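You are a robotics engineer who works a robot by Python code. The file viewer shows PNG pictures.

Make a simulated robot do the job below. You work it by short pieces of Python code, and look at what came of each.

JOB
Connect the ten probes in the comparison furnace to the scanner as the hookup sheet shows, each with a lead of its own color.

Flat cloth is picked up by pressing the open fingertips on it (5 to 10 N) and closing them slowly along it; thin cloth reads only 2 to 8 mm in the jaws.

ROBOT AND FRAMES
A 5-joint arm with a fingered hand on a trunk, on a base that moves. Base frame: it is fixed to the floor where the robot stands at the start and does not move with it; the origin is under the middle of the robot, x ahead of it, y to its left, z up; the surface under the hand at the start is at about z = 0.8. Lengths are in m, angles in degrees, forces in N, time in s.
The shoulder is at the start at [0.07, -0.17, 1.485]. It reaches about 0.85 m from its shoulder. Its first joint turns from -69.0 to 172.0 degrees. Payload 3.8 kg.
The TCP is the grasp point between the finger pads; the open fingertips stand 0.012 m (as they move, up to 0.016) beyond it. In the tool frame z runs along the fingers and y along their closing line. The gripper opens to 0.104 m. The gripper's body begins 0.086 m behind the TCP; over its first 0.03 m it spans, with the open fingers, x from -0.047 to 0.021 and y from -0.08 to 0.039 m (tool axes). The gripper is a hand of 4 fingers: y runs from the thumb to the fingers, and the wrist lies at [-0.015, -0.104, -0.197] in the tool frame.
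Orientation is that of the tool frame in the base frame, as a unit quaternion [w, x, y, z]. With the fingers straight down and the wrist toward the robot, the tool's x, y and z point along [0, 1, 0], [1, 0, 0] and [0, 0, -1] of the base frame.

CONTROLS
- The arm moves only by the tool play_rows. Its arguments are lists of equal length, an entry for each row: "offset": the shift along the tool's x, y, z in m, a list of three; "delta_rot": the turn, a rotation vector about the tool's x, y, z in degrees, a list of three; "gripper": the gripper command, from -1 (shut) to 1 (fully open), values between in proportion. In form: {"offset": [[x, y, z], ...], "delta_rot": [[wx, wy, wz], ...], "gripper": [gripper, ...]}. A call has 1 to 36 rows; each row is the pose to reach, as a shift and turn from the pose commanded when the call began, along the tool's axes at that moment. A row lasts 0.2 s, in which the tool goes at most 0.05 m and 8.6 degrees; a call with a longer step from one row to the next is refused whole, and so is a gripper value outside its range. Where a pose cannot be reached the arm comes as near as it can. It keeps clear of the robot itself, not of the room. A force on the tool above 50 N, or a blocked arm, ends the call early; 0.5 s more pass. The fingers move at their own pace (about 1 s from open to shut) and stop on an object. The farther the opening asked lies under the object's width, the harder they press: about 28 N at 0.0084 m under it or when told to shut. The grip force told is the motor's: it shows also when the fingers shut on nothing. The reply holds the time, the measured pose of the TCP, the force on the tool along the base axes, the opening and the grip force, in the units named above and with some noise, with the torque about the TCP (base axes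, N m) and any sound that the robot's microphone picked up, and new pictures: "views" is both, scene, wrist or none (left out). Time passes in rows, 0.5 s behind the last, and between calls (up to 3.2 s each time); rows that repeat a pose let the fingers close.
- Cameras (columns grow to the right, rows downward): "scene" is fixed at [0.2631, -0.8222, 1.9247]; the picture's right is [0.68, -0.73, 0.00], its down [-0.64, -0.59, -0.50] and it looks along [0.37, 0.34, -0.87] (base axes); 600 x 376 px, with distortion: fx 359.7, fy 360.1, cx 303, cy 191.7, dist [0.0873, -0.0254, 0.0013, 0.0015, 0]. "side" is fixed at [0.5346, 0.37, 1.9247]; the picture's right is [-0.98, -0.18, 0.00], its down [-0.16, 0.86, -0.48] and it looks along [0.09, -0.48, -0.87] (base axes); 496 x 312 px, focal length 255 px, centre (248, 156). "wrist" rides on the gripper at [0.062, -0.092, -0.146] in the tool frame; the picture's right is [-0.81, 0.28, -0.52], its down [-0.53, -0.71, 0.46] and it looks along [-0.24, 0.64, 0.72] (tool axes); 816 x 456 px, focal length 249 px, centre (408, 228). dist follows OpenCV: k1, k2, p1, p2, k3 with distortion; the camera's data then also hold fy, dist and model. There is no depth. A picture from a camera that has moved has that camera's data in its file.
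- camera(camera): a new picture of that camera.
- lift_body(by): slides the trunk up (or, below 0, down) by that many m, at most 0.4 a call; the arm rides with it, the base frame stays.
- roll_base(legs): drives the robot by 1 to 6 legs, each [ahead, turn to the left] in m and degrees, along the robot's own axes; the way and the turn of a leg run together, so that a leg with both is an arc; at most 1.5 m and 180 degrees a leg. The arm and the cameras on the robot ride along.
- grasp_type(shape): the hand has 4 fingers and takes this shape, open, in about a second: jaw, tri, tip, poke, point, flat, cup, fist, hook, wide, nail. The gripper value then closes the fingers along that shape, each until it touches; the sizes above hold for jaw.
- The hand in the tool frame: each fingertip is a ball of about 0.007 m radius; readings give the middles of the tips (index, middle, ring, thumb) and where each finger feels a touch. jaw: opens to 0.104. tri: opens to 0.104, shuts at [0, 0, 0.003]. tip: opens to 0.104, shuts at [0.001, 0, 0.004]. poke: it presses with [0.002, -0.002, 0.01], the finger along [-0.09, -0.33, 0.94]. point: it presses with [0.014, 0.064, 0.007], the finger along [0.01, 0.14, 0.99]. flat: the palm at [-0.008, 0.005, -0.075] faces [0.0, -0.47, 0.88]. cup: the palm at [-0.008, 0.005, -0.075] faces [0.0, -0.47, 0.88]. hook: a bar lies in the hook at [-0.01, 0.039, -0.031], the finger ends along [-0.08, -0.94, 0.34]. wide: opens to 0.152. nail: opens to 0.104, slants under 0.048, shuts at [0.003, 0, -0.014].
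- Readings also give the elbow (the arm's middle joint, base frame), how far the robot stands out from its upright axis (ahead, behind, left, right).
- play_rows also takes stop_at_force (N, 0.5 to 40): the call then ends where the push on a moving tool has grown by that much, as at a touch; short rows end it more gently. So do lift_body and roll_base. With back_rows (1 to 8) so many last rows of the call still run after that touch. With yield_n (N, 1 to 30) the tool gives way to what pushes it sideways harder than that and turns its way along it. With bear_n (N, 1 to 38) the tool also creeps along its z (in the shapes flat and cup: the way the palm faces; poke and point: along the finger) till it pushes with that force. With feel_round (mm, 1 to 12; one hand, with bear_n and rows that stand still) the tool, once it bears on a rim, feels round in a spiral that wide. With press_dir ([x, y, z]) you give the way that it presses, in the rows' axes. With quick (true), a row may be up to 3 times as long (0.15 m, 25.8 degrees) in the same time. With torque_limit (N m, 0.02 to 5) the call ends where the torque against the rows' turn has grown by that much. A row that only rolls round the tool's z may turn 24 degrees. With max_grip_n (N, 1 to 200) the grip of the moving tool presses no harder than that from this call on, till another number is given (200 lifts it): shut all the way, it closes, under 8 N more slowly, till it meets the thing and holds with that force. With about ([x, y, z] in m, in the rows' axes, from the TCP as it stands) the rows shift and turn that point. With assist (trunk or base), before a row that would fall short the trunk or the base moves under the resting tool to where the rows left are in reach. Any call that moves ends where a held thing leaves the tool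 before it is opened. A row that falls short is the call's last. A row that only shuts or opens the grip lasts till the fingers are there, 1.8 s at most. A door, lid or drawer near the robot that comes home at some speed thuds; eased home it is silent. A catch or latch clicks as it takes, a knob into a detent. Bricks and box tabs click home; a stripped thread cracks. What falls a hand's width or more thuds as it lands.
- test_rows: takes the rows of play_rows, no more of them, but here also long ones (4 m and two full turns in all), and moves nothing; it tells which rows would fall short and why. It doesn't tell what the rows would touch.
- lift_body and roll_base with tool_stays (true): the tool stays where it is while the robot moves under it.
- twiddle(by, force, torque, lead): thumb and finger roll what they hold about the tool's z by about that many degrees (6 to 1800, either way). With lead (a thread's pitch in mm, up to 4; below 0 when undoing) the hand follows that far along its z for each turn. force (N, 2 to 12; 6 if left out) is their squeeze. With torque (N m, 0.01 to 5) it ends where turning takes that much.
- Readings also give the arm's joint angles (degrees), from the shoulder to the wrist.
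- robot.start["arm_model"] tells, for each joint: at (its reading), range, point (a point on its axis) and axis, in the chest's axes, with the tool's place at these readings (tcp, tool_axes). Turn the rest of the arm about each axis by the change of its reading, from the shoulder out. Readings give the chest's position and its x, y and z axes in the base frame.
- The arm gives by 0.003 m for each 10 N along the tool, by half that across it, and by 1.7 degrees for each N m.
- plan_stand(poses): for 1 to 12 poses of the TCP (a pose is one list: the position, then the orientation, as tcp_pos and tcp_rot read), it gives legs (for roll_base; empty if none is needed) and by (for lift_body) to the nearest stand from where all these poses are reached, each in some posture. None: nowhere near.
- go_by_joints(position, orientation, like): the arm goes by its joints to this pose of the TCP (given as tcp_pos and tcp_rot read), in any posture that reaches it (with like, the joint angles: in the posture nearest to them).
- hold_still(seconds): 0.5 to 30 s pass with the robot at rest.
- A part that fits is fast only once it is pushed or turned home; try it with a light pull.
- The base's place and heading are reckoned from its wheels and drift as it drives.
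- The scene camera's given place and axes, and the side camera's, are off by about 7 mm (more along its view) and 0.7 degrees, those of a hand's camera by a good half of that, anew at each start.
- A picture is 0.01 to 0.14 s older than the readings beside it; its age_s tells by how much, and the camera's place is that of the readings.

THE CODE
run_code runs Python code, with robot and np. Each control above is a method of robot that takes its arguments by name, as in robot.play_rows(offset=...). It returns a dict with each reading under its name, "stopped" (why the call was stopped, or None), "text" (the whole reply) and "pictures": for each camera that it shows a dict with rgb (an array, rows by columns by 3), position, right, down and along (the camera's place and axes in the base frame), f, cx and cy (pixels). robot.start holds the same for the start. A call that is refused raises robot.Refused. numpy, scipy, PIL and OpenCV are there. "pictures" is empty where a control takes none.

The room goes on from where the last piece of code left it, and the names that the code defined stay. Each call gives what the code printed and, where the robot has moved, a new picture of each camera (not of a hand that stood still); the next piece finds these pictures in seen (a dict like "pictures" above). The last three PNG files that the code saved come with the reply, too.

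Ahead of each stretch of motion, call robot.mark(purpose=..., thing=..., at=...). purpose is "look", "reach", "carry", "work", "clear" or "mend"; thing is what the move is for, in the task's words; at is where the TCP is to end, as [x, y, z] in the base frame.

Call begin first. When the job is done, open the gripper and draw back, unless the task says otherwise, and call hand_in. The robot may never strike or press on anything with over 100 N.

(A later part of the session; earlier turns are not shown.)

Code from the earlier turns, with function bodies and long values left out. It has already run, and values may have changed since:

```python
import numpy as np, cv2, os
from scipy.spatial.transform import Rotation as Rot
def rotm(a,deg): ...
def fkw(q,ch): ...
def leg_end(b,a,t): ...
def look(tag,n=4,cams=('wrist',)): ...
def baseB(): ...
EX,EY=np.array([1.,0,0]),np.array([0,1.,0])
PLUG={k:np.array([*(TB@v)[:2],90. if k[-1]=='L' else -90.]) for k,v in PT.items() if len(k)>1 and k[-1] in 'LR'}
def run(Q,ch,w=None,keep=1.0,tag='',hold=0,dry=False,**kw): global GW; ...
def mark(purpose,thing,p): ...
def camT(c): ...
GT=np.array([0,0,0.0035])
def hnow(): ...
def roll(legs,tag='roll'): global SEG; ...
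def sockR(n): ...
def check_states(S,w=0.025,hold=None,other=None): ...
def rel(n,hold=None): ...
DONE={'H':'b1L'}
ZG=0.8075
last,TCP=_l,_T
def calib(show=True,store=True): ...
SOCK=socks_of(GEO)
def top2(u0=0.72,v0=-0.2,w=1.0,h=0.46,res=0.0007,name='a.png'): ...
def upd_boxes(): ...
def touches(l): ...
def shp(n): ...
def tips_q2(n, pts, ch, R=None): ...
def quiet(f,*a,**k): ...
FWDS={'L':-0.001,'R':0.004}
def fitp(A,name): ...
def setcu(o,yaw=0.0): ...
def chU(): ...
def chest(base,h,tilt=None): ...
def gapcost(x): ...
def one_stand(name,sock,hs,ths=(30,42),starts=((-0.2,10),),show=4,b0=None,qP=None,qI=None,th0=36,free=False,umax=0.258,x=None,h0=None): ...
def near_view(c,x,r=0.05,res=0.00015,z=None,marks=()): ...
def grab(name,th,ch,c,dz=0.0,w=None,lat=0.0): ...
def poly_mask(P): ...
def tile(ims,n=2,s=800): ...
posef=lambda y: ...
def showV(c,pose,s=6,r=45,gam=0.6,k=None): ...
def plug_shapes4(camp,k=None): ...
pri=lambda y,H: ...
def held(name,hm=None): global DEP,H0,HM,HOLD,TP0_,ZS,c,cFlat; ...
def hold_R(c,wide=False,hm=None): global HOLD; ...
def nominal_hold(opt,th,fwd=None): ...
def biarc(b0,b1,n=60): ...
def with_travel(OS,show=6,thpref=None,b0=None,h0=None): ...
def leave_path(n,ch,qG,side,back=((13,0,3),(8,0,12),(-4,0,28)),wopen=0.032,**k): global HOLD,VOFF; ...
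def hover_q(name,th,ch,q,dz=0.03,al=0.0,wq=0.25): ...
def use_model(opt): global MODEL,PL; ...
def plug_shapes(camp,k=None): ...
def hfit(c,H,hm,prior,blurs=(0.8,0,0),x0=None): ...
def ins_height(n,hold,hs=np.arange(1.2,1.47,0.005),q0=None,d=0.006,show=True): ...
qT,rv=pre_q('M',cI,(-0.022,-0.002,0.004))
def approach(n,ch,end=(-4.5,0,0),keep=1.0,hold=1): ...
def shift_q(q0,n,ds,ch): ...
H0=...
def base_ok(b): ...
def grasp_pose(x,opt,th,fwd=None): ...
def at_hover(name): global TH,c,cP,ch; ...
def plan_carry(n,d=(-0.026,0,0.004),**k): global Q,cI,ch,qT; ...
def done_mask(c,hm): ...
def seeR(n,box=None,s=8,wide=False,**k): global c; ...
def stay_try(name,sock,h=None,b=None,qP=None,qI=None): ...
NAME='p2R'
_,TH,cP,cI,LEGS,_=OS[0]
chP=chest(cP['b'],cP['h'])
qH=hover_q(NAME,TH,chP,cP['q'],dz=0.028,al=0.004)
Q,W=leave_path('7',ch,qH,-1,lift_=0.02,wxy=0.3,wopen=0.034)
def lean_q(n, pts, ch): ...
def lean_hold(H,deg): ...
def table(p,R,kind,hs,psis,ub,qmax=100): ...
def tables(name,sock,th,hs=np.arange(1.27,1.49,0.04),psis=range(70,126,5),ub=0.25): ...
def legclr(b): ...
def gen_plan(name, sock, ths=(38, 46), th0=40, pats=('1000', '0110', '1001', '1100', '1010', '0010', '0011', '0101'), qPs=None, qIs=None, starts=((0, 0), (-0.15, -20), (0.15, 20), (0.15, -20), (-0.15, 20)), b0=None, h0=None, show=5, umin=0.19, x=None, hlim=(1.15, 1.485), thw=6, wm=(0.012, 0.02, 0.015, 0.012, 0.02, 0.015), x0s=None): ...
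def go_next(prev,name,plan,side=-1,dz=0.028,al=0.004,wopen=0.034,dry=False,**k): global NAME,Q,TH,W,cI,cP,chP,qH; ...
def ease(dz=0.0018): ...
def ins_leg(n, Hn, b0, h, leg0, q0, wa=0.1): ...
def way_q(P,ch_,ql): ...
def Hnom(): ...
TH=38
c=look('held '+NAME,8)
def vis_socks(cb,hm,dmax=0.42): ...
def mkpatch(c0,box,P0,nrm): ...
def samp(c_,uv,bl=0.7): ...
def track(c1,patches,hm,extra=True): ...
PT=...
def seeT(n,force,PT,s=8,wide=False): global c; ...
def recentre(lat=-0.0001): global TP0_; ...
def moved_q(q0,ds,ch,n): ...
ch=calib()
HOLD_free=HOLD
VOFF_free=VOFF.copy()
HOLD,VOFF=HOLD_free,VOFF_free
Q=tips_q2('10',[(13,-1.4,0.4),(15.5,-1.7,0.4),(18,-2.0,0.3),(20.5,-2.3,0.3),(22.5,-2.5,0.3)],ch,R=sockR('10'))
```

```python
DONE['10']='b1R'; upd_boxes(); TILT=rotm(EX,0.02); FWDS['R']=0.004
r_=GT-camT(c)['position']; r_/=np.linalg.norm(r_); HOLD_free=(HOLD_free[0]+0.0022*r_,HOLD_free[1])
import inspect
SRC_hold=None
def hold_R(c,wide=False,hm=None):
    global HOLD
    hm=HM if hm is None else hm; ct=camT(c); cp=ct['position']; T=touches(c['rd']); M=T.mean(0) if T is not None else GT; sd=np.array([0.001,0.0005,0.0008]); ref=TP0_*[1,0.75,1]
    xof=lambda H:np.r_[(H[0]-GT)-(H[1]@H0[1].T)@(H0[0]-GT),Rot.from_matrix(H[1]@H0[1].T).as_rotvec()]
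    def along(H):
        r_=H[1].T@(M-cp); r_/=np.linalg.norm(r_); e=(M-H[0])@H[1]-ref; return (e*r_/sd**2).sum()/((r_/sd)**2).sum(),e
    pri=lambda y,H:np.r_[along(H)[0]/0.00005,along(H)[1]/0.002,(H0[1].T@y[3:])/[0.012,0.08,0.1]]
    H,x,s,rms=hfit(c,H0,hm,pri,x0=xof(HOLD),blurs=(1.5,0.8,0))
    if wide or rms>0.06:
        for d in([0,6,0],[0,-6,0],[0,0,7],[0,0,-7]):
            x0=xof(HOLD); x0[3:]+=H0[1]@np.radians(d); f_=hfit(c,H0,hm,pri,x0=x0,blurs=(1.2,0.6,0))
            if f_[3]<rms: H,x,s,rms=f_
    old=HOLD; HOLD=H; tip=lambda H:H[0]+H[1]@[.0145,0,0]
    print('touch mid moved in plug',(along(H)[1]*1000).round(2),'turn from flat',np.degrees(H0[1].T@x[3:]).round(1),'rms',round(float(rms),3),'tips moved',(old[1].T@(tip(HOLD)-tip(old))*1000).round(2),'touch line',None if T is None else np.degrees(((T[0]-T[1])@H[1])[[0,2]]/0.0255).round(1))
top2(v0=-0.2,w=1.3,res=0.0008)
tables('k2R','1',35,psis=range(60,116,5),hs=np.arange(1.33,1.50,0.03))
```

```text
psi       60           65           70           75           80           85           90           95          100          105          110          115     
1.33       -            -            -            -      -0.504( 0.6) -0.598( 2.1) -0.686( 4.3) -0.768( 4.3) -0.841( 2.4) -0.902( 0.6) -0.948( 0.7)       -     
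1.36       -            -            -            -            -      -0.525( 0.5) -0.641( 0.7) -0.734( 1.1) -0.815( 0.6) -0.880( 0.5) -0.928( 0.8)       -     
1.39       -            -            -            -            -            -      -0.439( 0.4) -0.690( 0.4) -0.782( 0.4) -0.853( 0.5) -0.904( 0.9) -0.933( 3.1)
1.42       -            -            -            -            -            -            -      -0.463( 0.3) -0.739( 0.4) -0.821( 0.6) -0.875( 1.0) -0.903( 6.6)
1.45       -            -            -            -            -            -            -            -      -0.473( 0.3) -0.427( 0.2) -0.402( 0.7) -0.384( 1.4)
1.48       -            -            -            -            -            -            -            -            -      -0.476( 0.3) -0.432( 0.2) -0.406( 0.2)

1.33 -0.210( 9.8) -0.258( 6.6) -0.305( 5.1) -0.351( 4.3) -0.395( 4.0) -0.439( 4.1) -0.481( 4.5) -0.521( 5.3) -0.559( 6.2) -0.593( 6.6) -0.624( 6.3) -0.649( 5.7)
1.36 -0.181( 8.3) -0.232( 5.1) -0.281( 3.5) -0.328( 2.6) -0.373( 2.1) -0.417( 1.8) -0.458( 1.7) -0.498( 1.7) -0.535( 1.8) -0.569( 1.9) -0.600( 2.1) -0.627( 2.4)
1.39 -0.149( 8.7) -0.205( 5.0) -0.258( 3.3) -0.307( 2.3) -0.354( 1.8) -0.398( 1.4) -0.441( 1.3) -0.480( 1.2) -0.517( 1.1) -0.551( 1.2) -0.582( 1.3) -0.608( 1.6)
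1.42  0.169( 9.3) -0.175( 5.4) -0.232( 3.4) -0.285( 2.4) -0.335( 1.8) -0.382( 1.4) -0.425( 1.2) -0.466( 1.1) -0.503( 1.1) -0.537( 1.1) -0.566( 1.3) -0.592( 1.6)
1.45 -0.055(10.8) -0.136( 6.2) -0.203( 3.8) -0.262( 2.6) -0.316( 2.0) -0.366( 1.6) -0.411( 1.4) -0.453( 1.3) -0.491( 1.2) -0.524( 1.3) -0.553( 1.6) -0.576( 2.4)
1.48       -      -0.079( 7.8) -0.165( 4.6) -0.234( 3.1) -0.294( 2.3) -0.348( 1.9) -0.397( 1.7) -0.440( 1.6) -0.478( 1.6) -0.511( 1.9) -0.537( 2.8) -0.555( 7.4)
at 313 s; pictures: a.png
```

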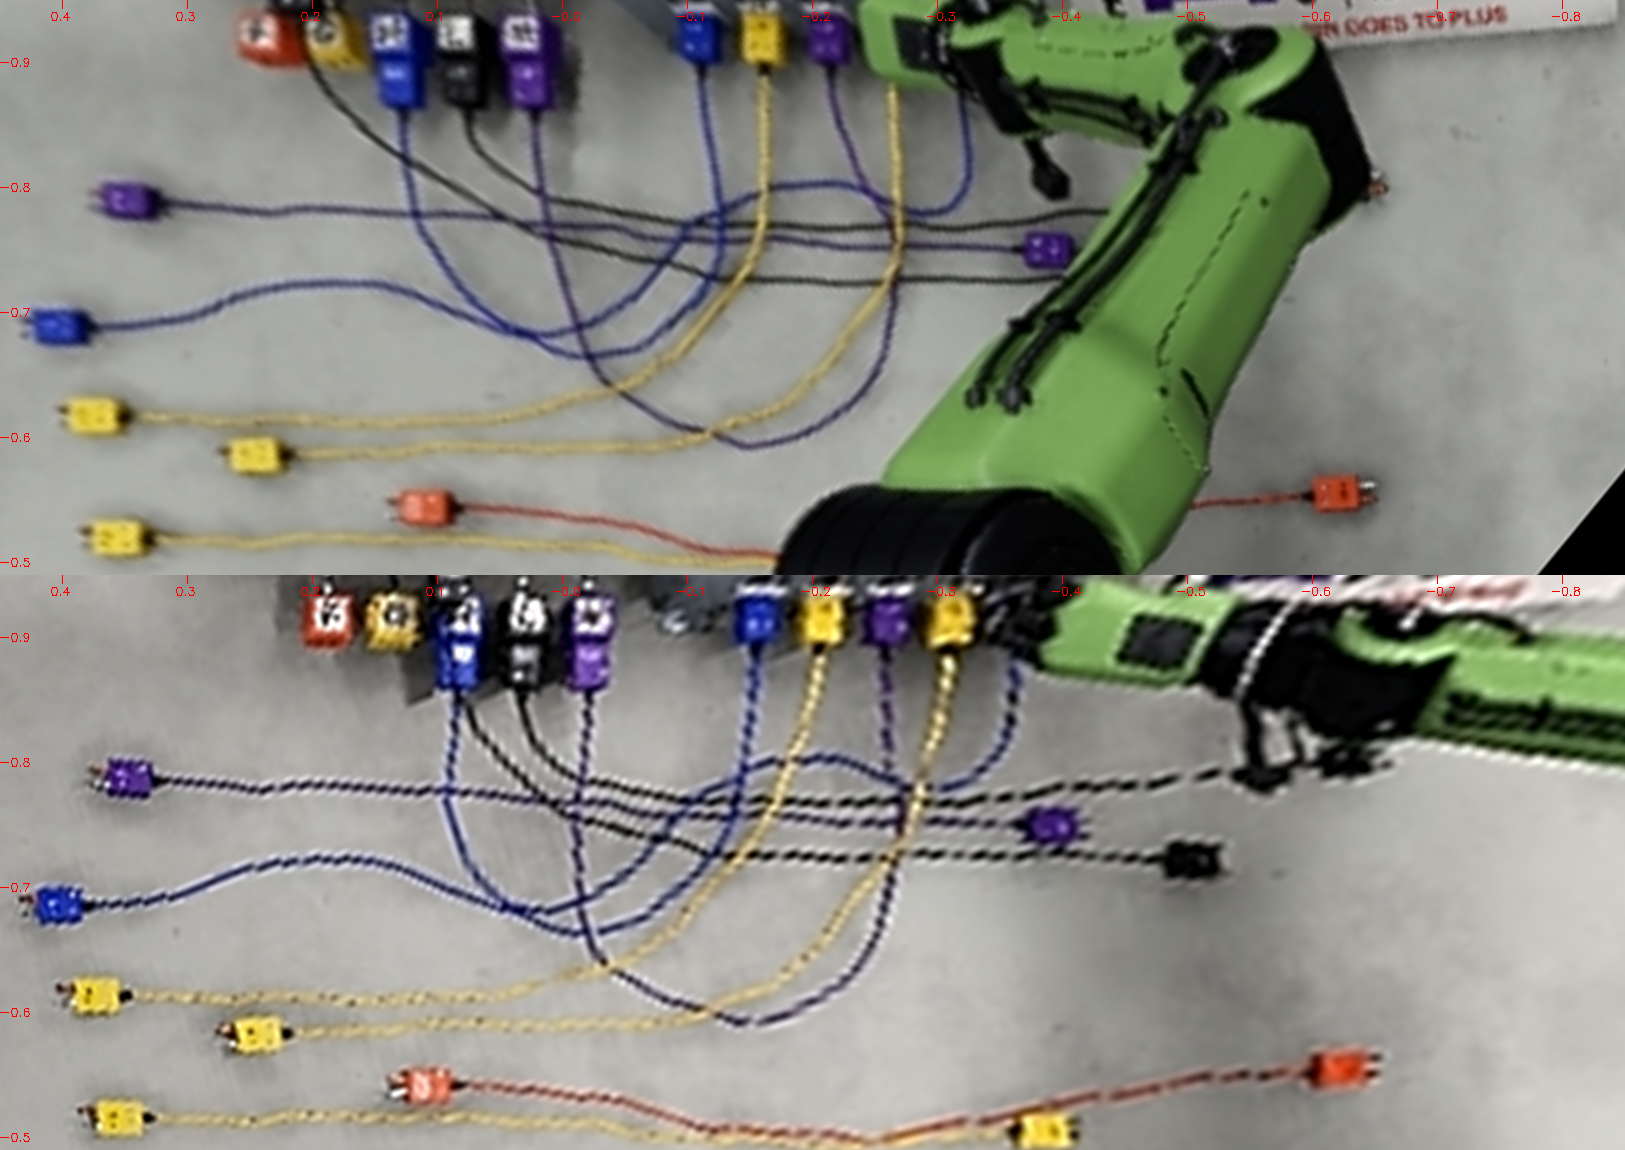

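```python
QIU=np.array([-28,60,65,-9,37.])
GP=gen_plan('k2R','1',ths=(32,40),th0=35,pats=('1000','1100'),qPs=[np.array([-50,40,100,-90,95.])],qIs=[QIU],x0s=[(0.17,5,0,0,0,0),(0.14,10,0.03,0,0,0)])
go_next('10','k2R',GP[0],bow=(-0.02,0),wxy=0.6)
print(check_states([(qH,chest(leg_end(baseB(),cP['a']*s,cP['t']*s),hnow())) for s in np.linspace(0,1,5)],0.034))
```

```text
1000: total 3.0 tilt 35.3 res 0.0 moves [ 0.171  4.825  0.     0.     0.    -0.   ]
a 0.171 t 4.8 h 1.390 b [ 0.253 -0.441 89.53 ] q [-54.  37.  99. -84. 102.] k [0.8 0.2 0.8] ax [ 0.   0.8 -0.6] s 0.17 gap 1 qc 0.4 tot 0.4
a 0.000 t 0.0 h 1.390 b [ 0.253 -0.441 89.53 ] q [-36.  68.  81. -18.  42.] k [ 0.6  1.5 -0.8] ax [-0.9  0.4 -0.2] s 0.14 gap 1 qc 1.2 tot 1.2
1100: total 3.9 tilt 35.3 res 0.0 moves [ 0.176  3.585 -0.009  0.    -0.    -0.   ]
a 0.176 t 3.6 h 1.381 b [ 0.255 -0.436 88.29 ] q [-55.  39. 101. -85. 102.] k [0.8 0.2 0.8] ax [ 0.   0.8 -0.6] s 0.17 gap 1 qc 0.5 tot 0.5
a 0.000 t -0.0 h 1.381 b [ 0.255 -0.436 88.29 ] q [-37.  69.  84. -19.  43.] k [ 0.6  1.6 -0.9] ax [-0.9  0.4 -0.2] s 0.14 gap 1 qc 1.3 tot 1.3
hover [-58.  40. 104. -89. 104.] 35.3 [ 0.171  4.825  0.     0.     0.    -0.   ]
[[0.87, -0.35, 0.88], [0.84, -0.4, 0.88], [0.81, -0.45, 0.88], [0.79, -0.51, 0.88], [0.76, -0.56, 0.87], [0.74, -0.61, 0.86], [0.72, -0.66, 0.85], [0.71, -0.7, 0.84], [0.7, -0.72, 0.84]]
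[[-36.0, 62.0, 89.0, -28.0, 34.0], [-45.0, 61.0, 105.0, -61.0, 51.0], [-51.0, 54.0, 111.0, -81.0, 70.0], [-56.0, 45.0, 109.0, -89.0, 91.0], [-58.0, 40.0, 104.0, -89.0, 104.0]]
18 rows gear 0.020 plug 10 bench 0.028 arm 0.23 max gap 0.001
dry ok 23 (np.float64(0.02982641144855064), np.float64(6.760709959875964))
gear 0.144 sheet bench 0.028 arm 0.23
at 313 s; pictures: scene, wrist, side
```

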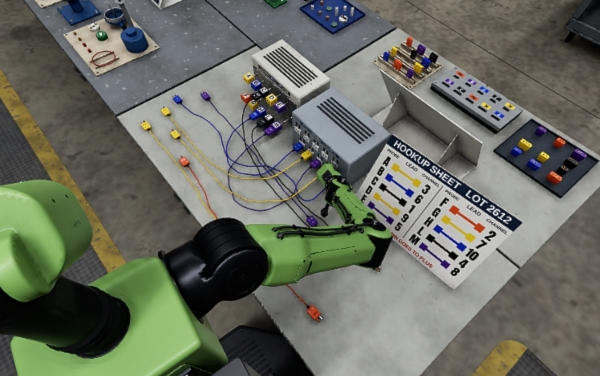

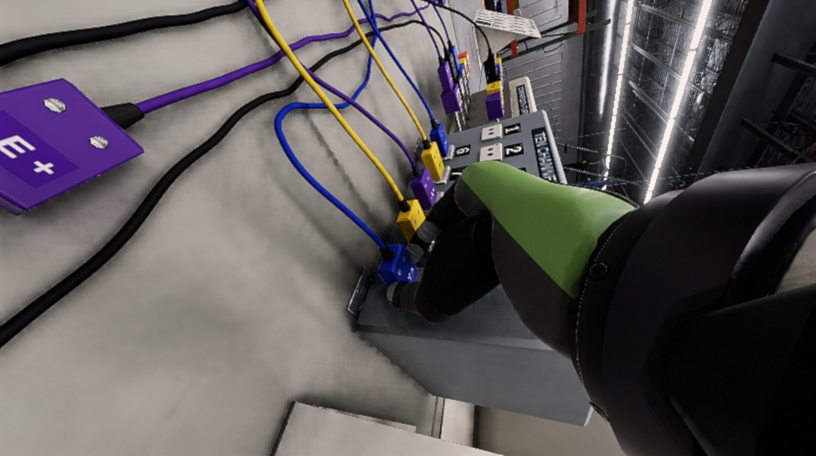

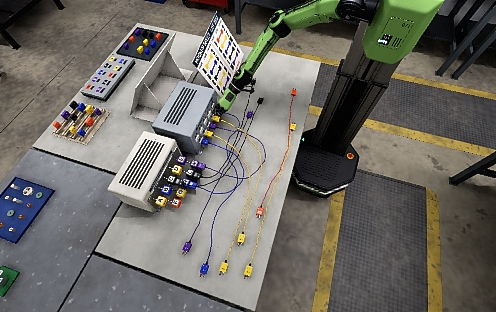

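```python
mark('clear','blue lead plug in channel 10',fkw(qH,ch)[2])
r=run(Q,ch,w=W,keep=0.3,tag='leave 10')
if r is not None and not r['stopped']:
    mark('reach','black lead plug for channel 1',fkw(qH,chP)[2])
    roll([(cP['a'],cP['t'])]); at_hover(NAME)
```

```text
[leave 10] 23 rows; miss mm [-0.4  0.3 -0.7] deg [-0.12  0.06 -0.22]
tcpB [ 0.703  -0.7176  0.8375] q [-57.6  39.8 104.7 -89.4 103.6] F [ 0.1823  0.1294 -0.2   ] w 0.0342 ff 0.1 base [ 0.244 -0.611 84.705] tilt [ 0.02 -0.01] stop None
tcpB [ 0.7181 -0.5045  0.8372] q [-57.7  39.8 104.8 -89.5 103.5] F [-0.38   -0.1601  0.    ] w 0.0342 ff 0.1 base [ 0.253 -0.444 89.705] tilt [0.02 0.09] stop None
too few sockets []
k2R [  0.7236  -0.5047 -92.1771] sd [0.04 0.06 0.15] rms 0.044 seen 0.95 moved [ 1.6 -2.7 -0.2]
calib dp [ 0.7 -0.5  2.5] dr [ 0.1 -0.   0. ] err 1.8 bias [-0.   0.  -1.   1.1 -0.2]
GT from plug [-5.4 -1.9 26.9]
theta 32.3 [-57.  39.  99. -80. 106.] [0.1 0.  0.3]
theta 35.3 [-55.  38.  98. -83. 103.] [0.1 0.  0.5]
theta 38.3 [-53.  37.  97. -85. 100.] [ 0.1 -0.   0.5]
at 321 s; pictures: scene, wrist, side, a.png
```

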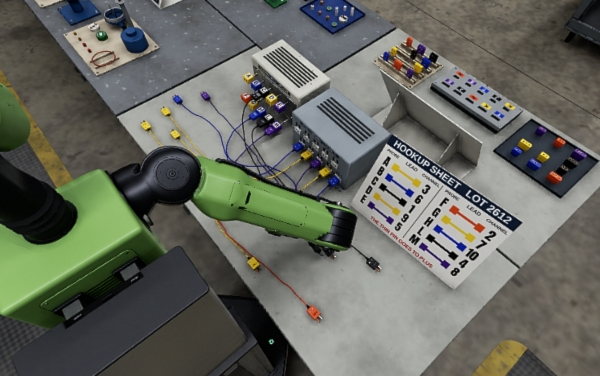

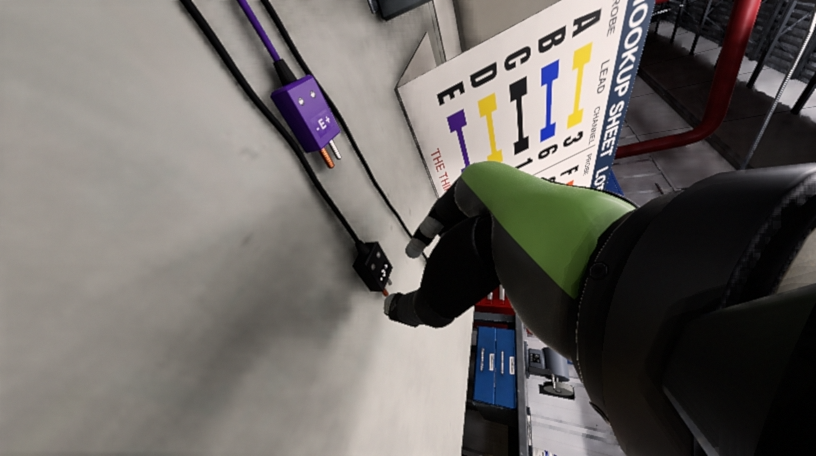

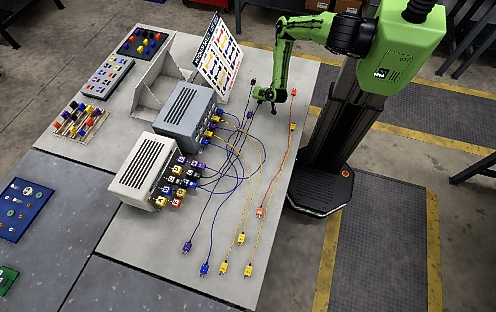

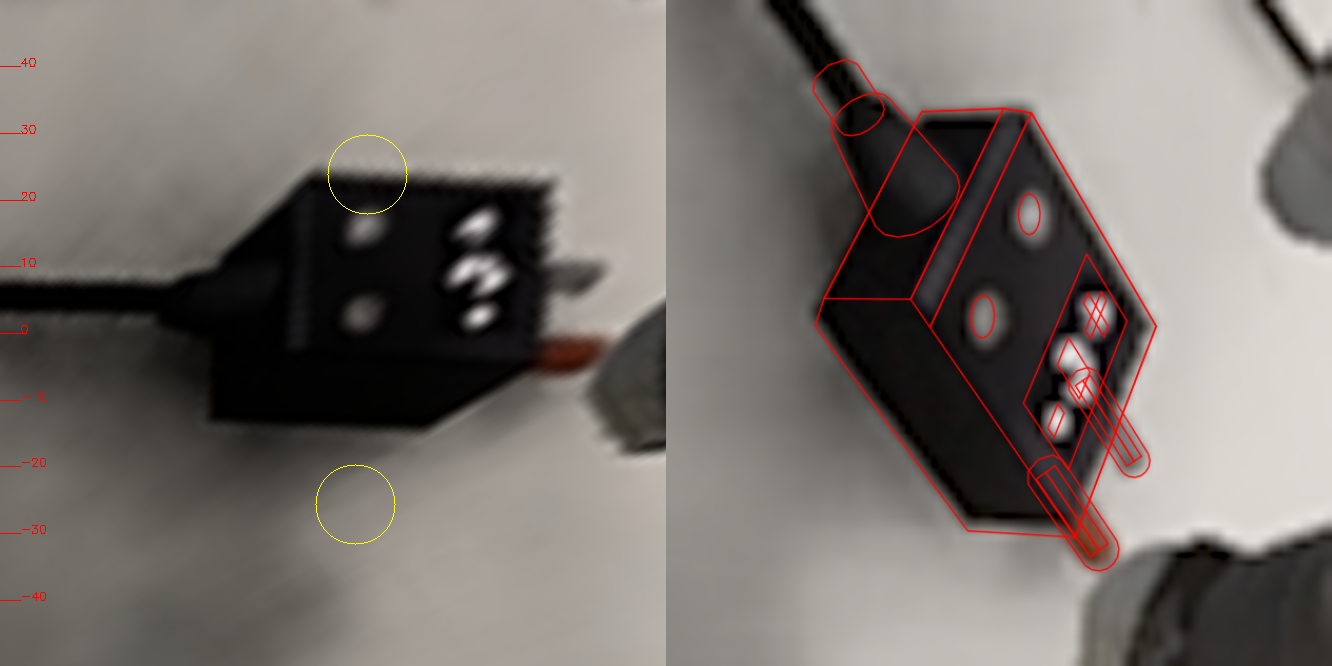

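```python
mark('reach','black lead plug for channel 1',[*PLUG[NAME][:2],ZG])
r=grab(NAME,TH,ch,c,dz=0.0007,w=0.032)
c=look('held '+NAME,8); held(NAME); print(np.array(last['fingertips'])[[0,3]].tolist())
if last['finger_force']>8: plan_carry('1',lift_=0.035,up=0.035,bow=(-0.04,0.0,0))
```

```text
end [-55.  38.  98. -83. 103.] [ 0. -0. -0.] [0.2 0.3 0.4]
[pinch k2R] 6 rows; miss mm [ 0.3 -2.2  0.7] deg [0.27 0.08 0.2 ]
tcpB [ 0.7238 -0.5089  0.8118] q [-55.6  38.2  98.9 -83.  103.6] F [-0.4119  1.3529  2.2   ] w 0.0178 ff 14.7 base [ 0.253 -0.444 89.705] tilt [0.01 0.01] stop None
['touch: [[0.0001, 0.0163, 0.008], -, -, [0.0, -0.0151, 0.0057]]']
too few sockets []
k2R [  0.7252  -0.507  -91.3211] sd [0.07 0.08 0.28] rms 0.037 seen 0.76 moved [ 1.6 -2.2  0.9]
pinch in plug axes [-13.5  -1.4   3.4] skew 0.3 touches in plug [[-11.0, 14.9, -0.4], [-12.3, -16.5, 1.5]]
[[0.0002, 0.0197, 0.005], [-0.0009, -0.0187, 0.0036]]
calib dp [-0.2  1.1  1.2] dr [-0.1 -0.1 -0.2] err 1.0 bias [-0.5  0.3 -0.6  1.3  0.1]
at socket [-37.  69.  82. -18.  44.] [-0.8  0.1 -0. ]
[[0.72, -0.48, 0.83], [0.72, -0.42, 0.86], [0.73, -0.37, 0.88], [0.75, -0.31, 0.9], [0.77, -0.26, 0.91], [0.79, -0.21, 0.92], [0.82, -0.16, 0.92], [0.85, -0.12, 0.92], [0.86, -0.11, 0.91]]
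[[-56.0, 41.0, 104.0, -87.0, 101.0], [-55.0, 52.0, 116.0, -87.0, 86.0], [-51.0, 63.0, 116.0, -76.0, 69.0], [-46.0, 72.0, 104.0, -50.0, 53.0], [-40.0, 71.0, 90.0, -26.0, 46.0]]
18 rows gear 0.021 scanner bench 0.019 arm 0.20 max gap 0.003
dry ok 18 (np.float64(0.03311524863130516), np.float64(6.706218790173696))
at 323 s; pictures: scene, wrist, side, a.png
```

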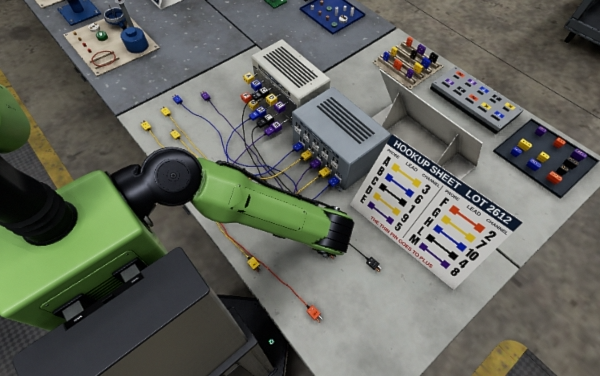

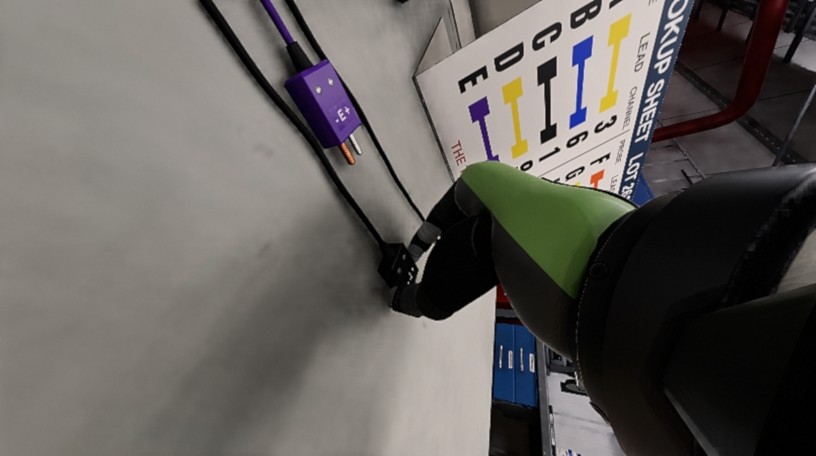

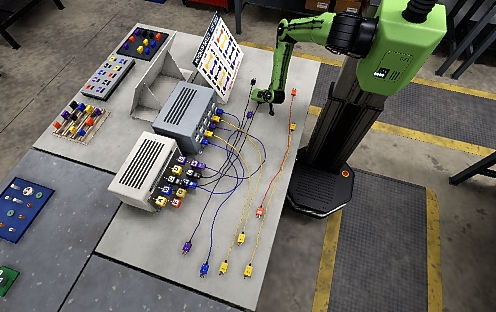

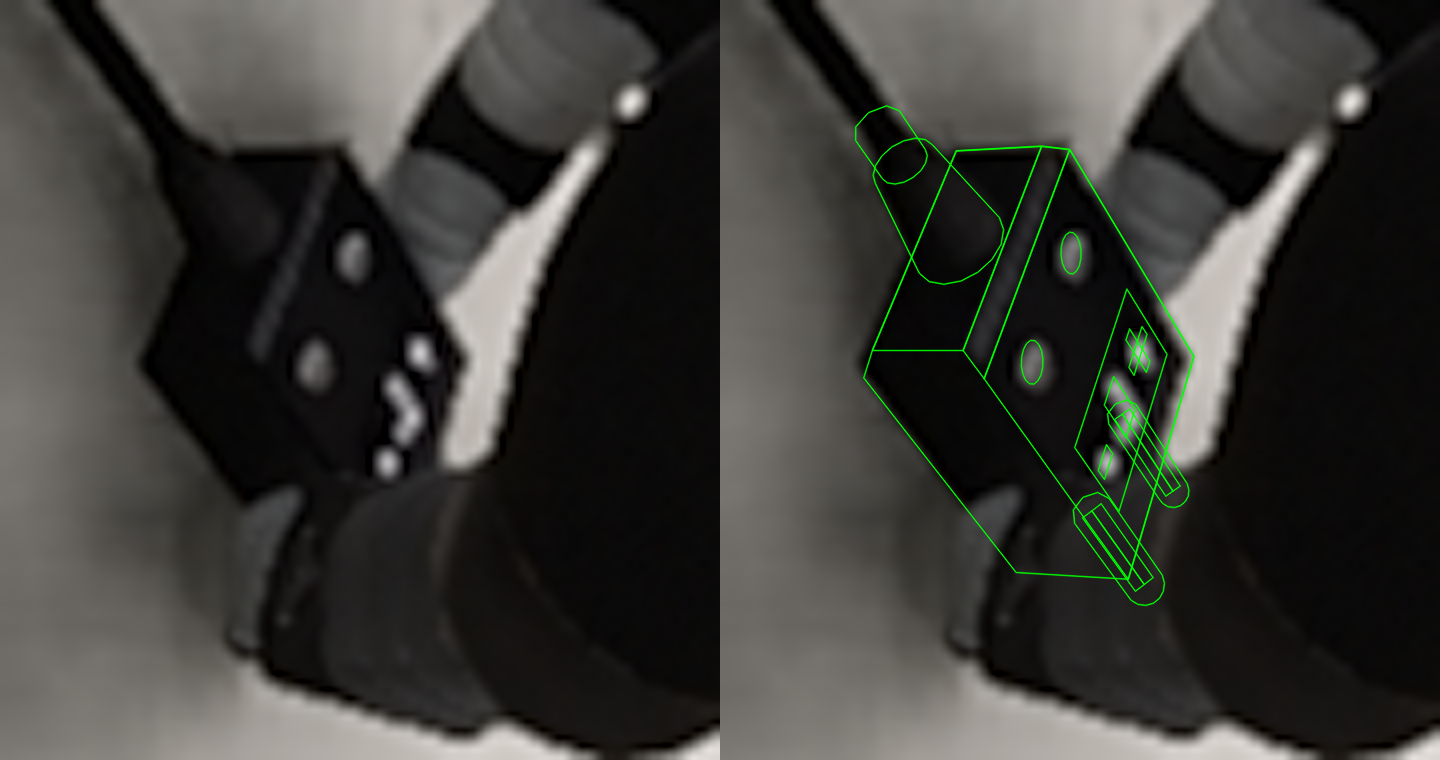

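```python
TP0_=np.array([-0.0132,-0.0008,0.0030])
mark('carry','black lead plug to scanner channel 1',fkw(qT,ch)[2])
r=run(Q,ch,keep=0.3,tag='carry 1')
if r is not None: seeR('1',wide=True); ch=calib()
```

```text
[carry 1] 18 rows; miss mm [-2.6 -1.6 -1.3] deg [0.01 0.16 0.08]
tcpB [ 0.8558 -0.1091  0.9135] q [-40.1  70.8  90.9 -26.7  46.7] F [-1.2012 -0.0849 -0.1   ] w 0.0193 ff 12.5 base [ 0.253 -0.444 89.705] tilt [0.02 0.  ] stop None
['touch: [[0.0008, 0.0125, 0.0037], -, -, [0.0, -0.0122, 0.0031]]']
located: shift [ 2.1  2.6 -0.2] view [ 0.   0.  -0.1  0.3  0.  -0. ] px {'2': 0.03, '7': 0.21, '6': 0.3, 'M': 0.09}
touch mid moved in plug [ 0.38 -0.12 -0.  ] turn from flat [-0.8 -2.7  0.3] rms 0.045 tips moved [-0.98 -0.43  1.47] touch line [-0.3 -1.2]
pin tips from 1: mm [-30.78   4.54   3.63] roll,pitch,yaw [-2.2 -0.3  1.4]
calib dp [2.5 1.  1.9] dr [-0.  -0.2 -0.1] err 3.2 bias [ 0.2 -0.8 -0.2  0.5 -0.9]
at 328 s; pictures: scene, wrist, side, a.png
```

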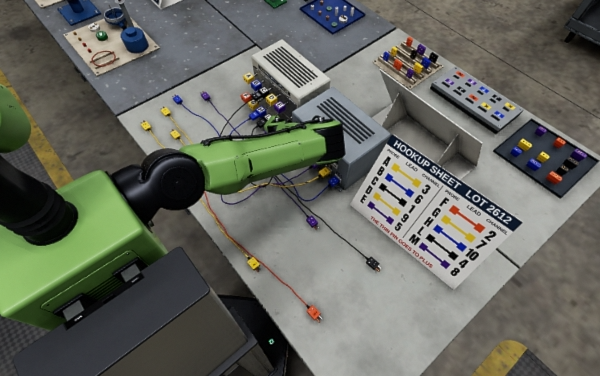

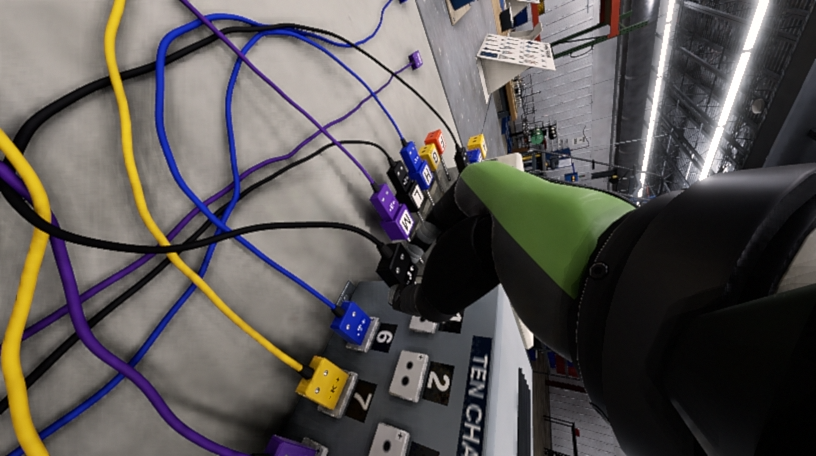

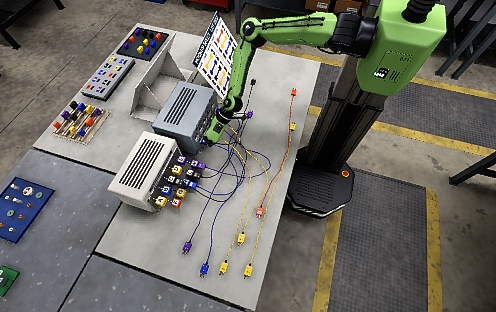

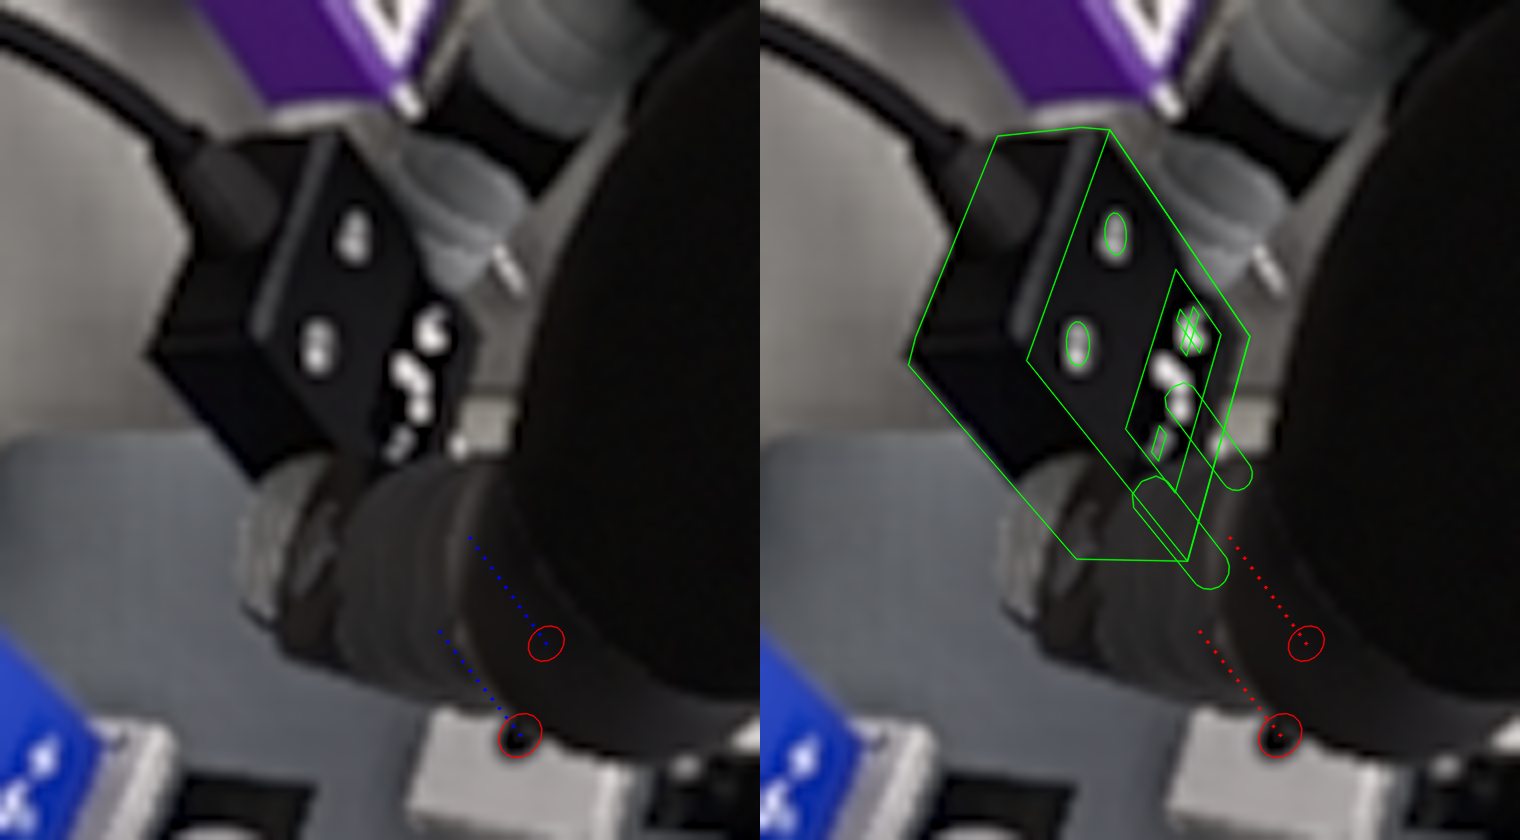

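```python
mark('carry','black lead plug to scanner channel 1',SOCK['1']-[0.03,0,0])
approach('1',ch,end=(-3.5,0,0),keep=0.7); seeR('1'); ch=calib()
```

```text
pin tips from 1: mm [-30.78   4.54   3.63] roll,pitch,yaw [-2.2 -0.3  1.4]
end turn [-0.9  0.1 -0.1]
[line up 1] 7 rows; miss mm [ 0.7 -1.5 -0.4] deg [-0.31 -0.39  0.14]
tcpB [ 0.8854 -0.1116  0.9095] q [-38.6  69.8  84.8 -21.6  46.7] F [-0.8805  0.4741 -0.7   ] w 0.0209 ff 12.5 base [ 0.253 -0.438 89.471] tilt [ 0.03 -0.  ] stop None
['touch: [[0.0014, 0.0122, 0.0042], -, -, [-0.0001, -0.0128, 0.0031]]']
located: shift [ 0.  -0.5 -0. ] view [-0.  -0.4  0.2  0.2 -0.2 -0.4] px {'3': 0.03, '2': 0.02, '7': 0.49, '6': 0.36}
touch mid moved in plug [ 0.65 -0.43 -0.49] turn from flat [-0.9 -3.   0.7] rms 0.044 tips moved [-0.35  0.04  0.29] touch line [-0.6 -2.9]
pin tips from 1: mm [-3.09 -2.41  0.31] roll,pitch,yaw [-1.3 -0.6  0.4]
calib dp [1.1 2.2 2.1] dr [ 0.3  0.3 -0.2] err 3.0 bias [ 0.1 -0.7 -0.2  0.2 -1.2]
at 329 s; pictures: scene, wrist, side, a.png
```

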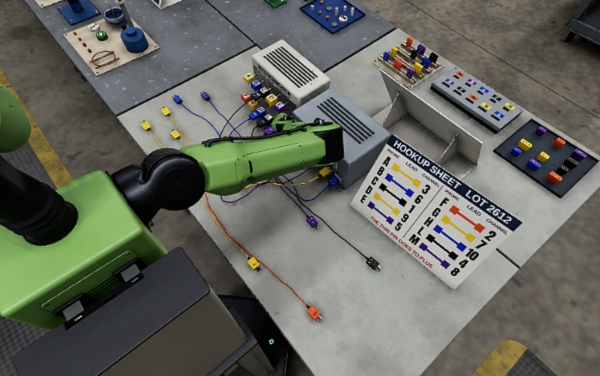

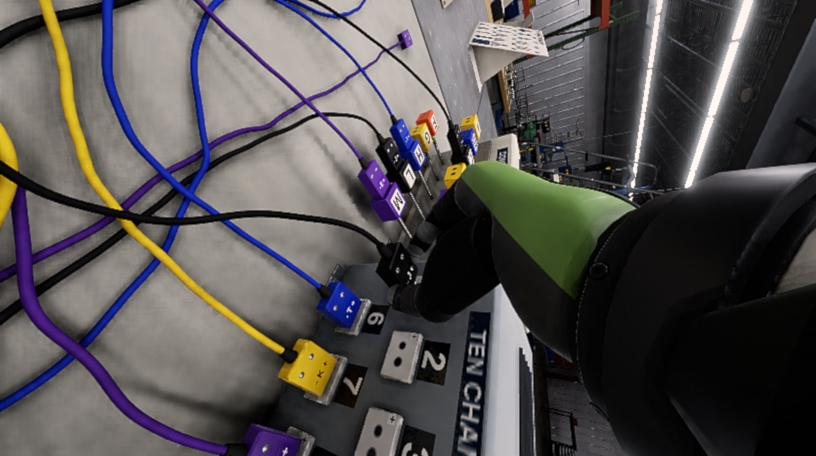

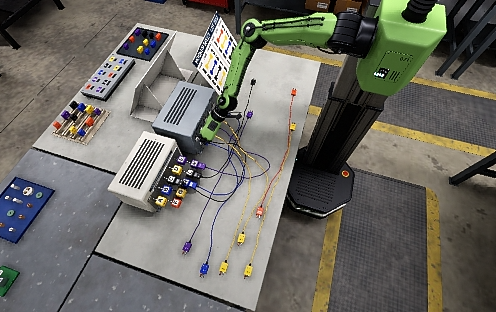

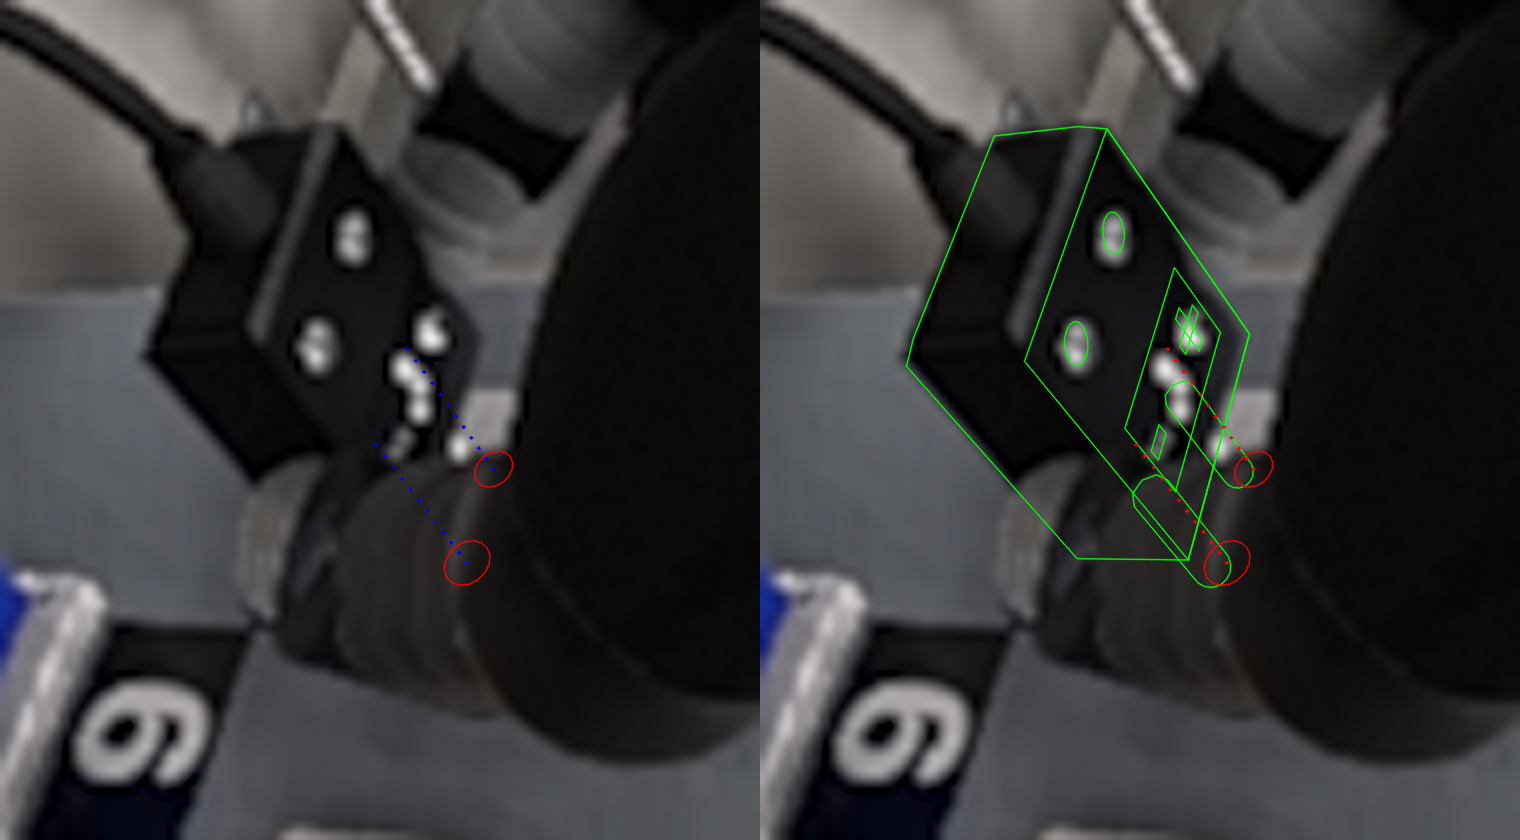

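```python
def aim(n,to=(-1.6,-0.1,0.1),keep=0.7):
    tp,_=quiet(rel,n); to=np.array(to,float); pts=[to+(tp-to)*[a,b,b] for a,b in((0.75,0.45),(0.35,0.05))]+[to]
    return run(tips_q2(n,pts,ch),ch,tag='aim '+n,hold=1,keep=keep)
aim('1'); seeR('1'); ch=calib()
```

```text
[aim 1] 4 rows; miss mm [1.  0.2 0.2] deg [0.15 0.31 0.06]
tcpB [ 0.8878 -0.1097  0.9095] q [-37.6  69.1  84.  -20.8  46. ] F [-0.5488 -0.3858  0.5   ] w 0.0209 ff 12.4 base [ 0.253 -0.439 89.438] tilt [ 0.03 -0.  ] stop None
['touch: [[0.0003, 0.0124, 0.0038], -, -, [0.0003, -0.0125, 0.0033]]']
located: shift [-0.1 -0.3 -0.1] view [-0.4 -0.3 -0.4  0.3  0.5 -0.4] px {'3': 0.06, '2': 0.0, '7': 0.56, '6': 0.33}
touch mid moved in plug [ 0.72 -0.3  -0.15] turn from flat [-1.3 -3.7 -0.1] rms 0.046 tips moved [ 0.22 -0.27  0.26] touch line [0.8 0.4]
pin tips from 1: mm [-1.15 -0.44 -0.27] roll,pitch,yaw [-1.1 -1.1 -0.3]
calib dp [-0.4  1.6  1.1] dr [ 0.  -0.1 -0.2] err 1.7 bias [-0.1 -0.3 -0.6  1.  -0.4]
at 331 s; pictures: scene, wrist, side, a.png
```

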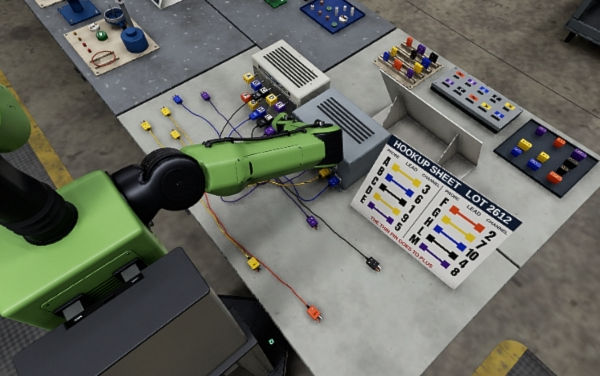

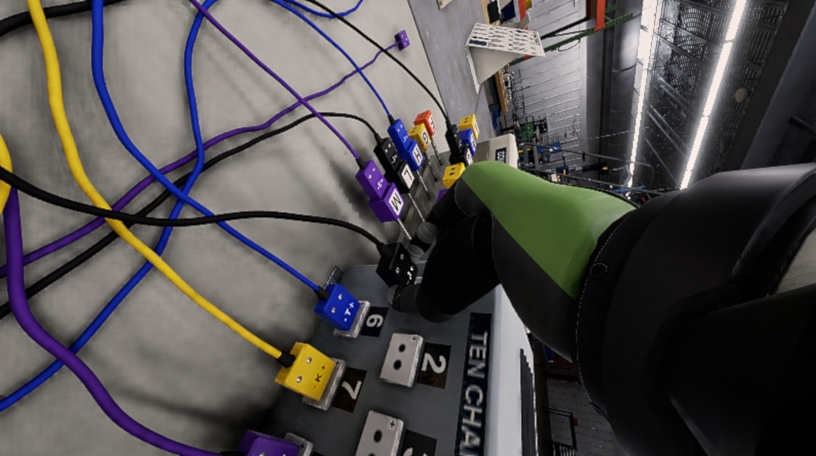

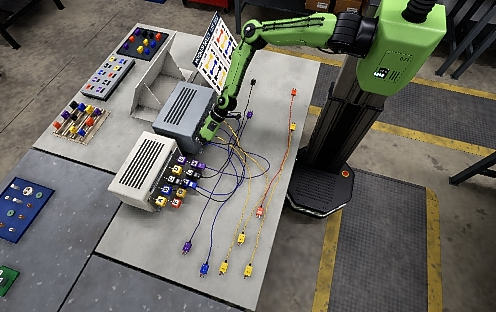

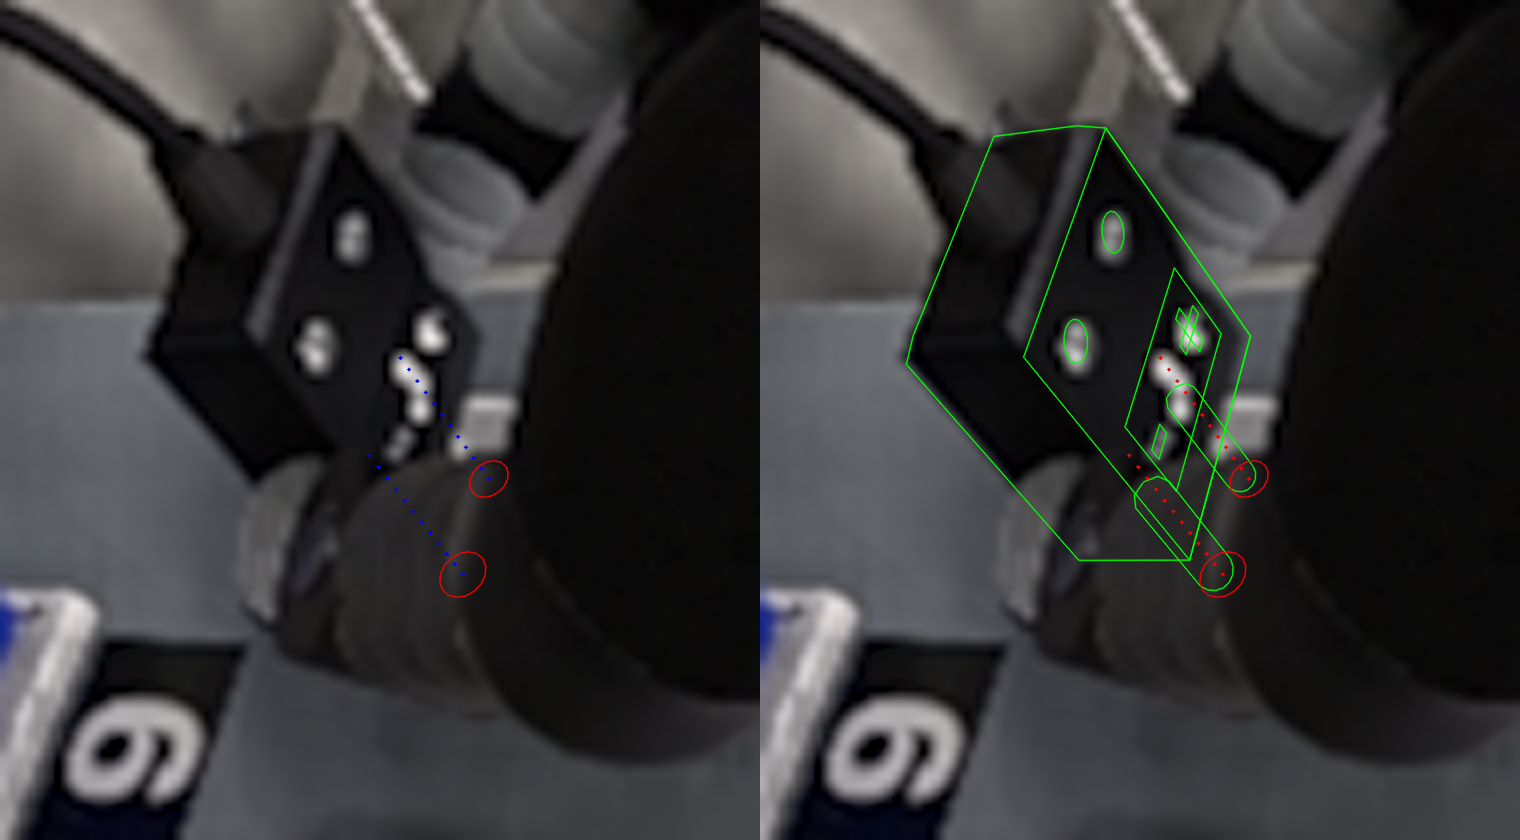

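```python
HOLD_free=HOLD; VOFF_free=VOFF.copy()
mark('work','black lead plug into scanner channel 1',SOCK['1'])
Q=tips_q2('1',[(-0.4,-0.2,0.1),(0.8,-0.1,0.2),(2.2,-0.1,0.2),(3.6,-0.1,0.2),(5,-0.1,0.2)],ch); r=run(Q,ch,tag='feed 1')
seeR('1')
```

```text
[feed 1] 5 rows; miss mm [-1.1  0.7  0.1] deg [-0.13 -0.01  0.11]
tcpB [ 0.8926 -0.1089  0.9101] q [-37.5  69.3  82.8 -19.5  46.1] F [-2.422   0.6512  0.    ] w 0.0216 ff 22.5 base [ 0.252 -0.438 89.349] tilt [0.01 0.02] stop None
['touch: [[-0.0006, 0.0129, 0.0028], -, -, [-0.0003, -0.0132, 0.0025]]']
located: shift [-0.  -0.2 -0. ] view [-0.1 -0.4 -0.   0.1 -0.  -0.3] px {'3': 0.03, '2': 0.03, '7': 0.56, '6': 0.39}
touch mid moved in plug [ 1.24 -0.14  0.79] turn from flat [ 0.3 -1.4 -0.8] rms 0.045 tips moved [-0.51 -0.49 -0.81] touch line [ 0.4 -0.4]
pin tips from 1: mm [ 3.81 -0.03 -0.06] roll,pitch,yaw [ 0.8  1.2 -0.9]
at 332 s; pictures: scene, wrist, side, a.png
```

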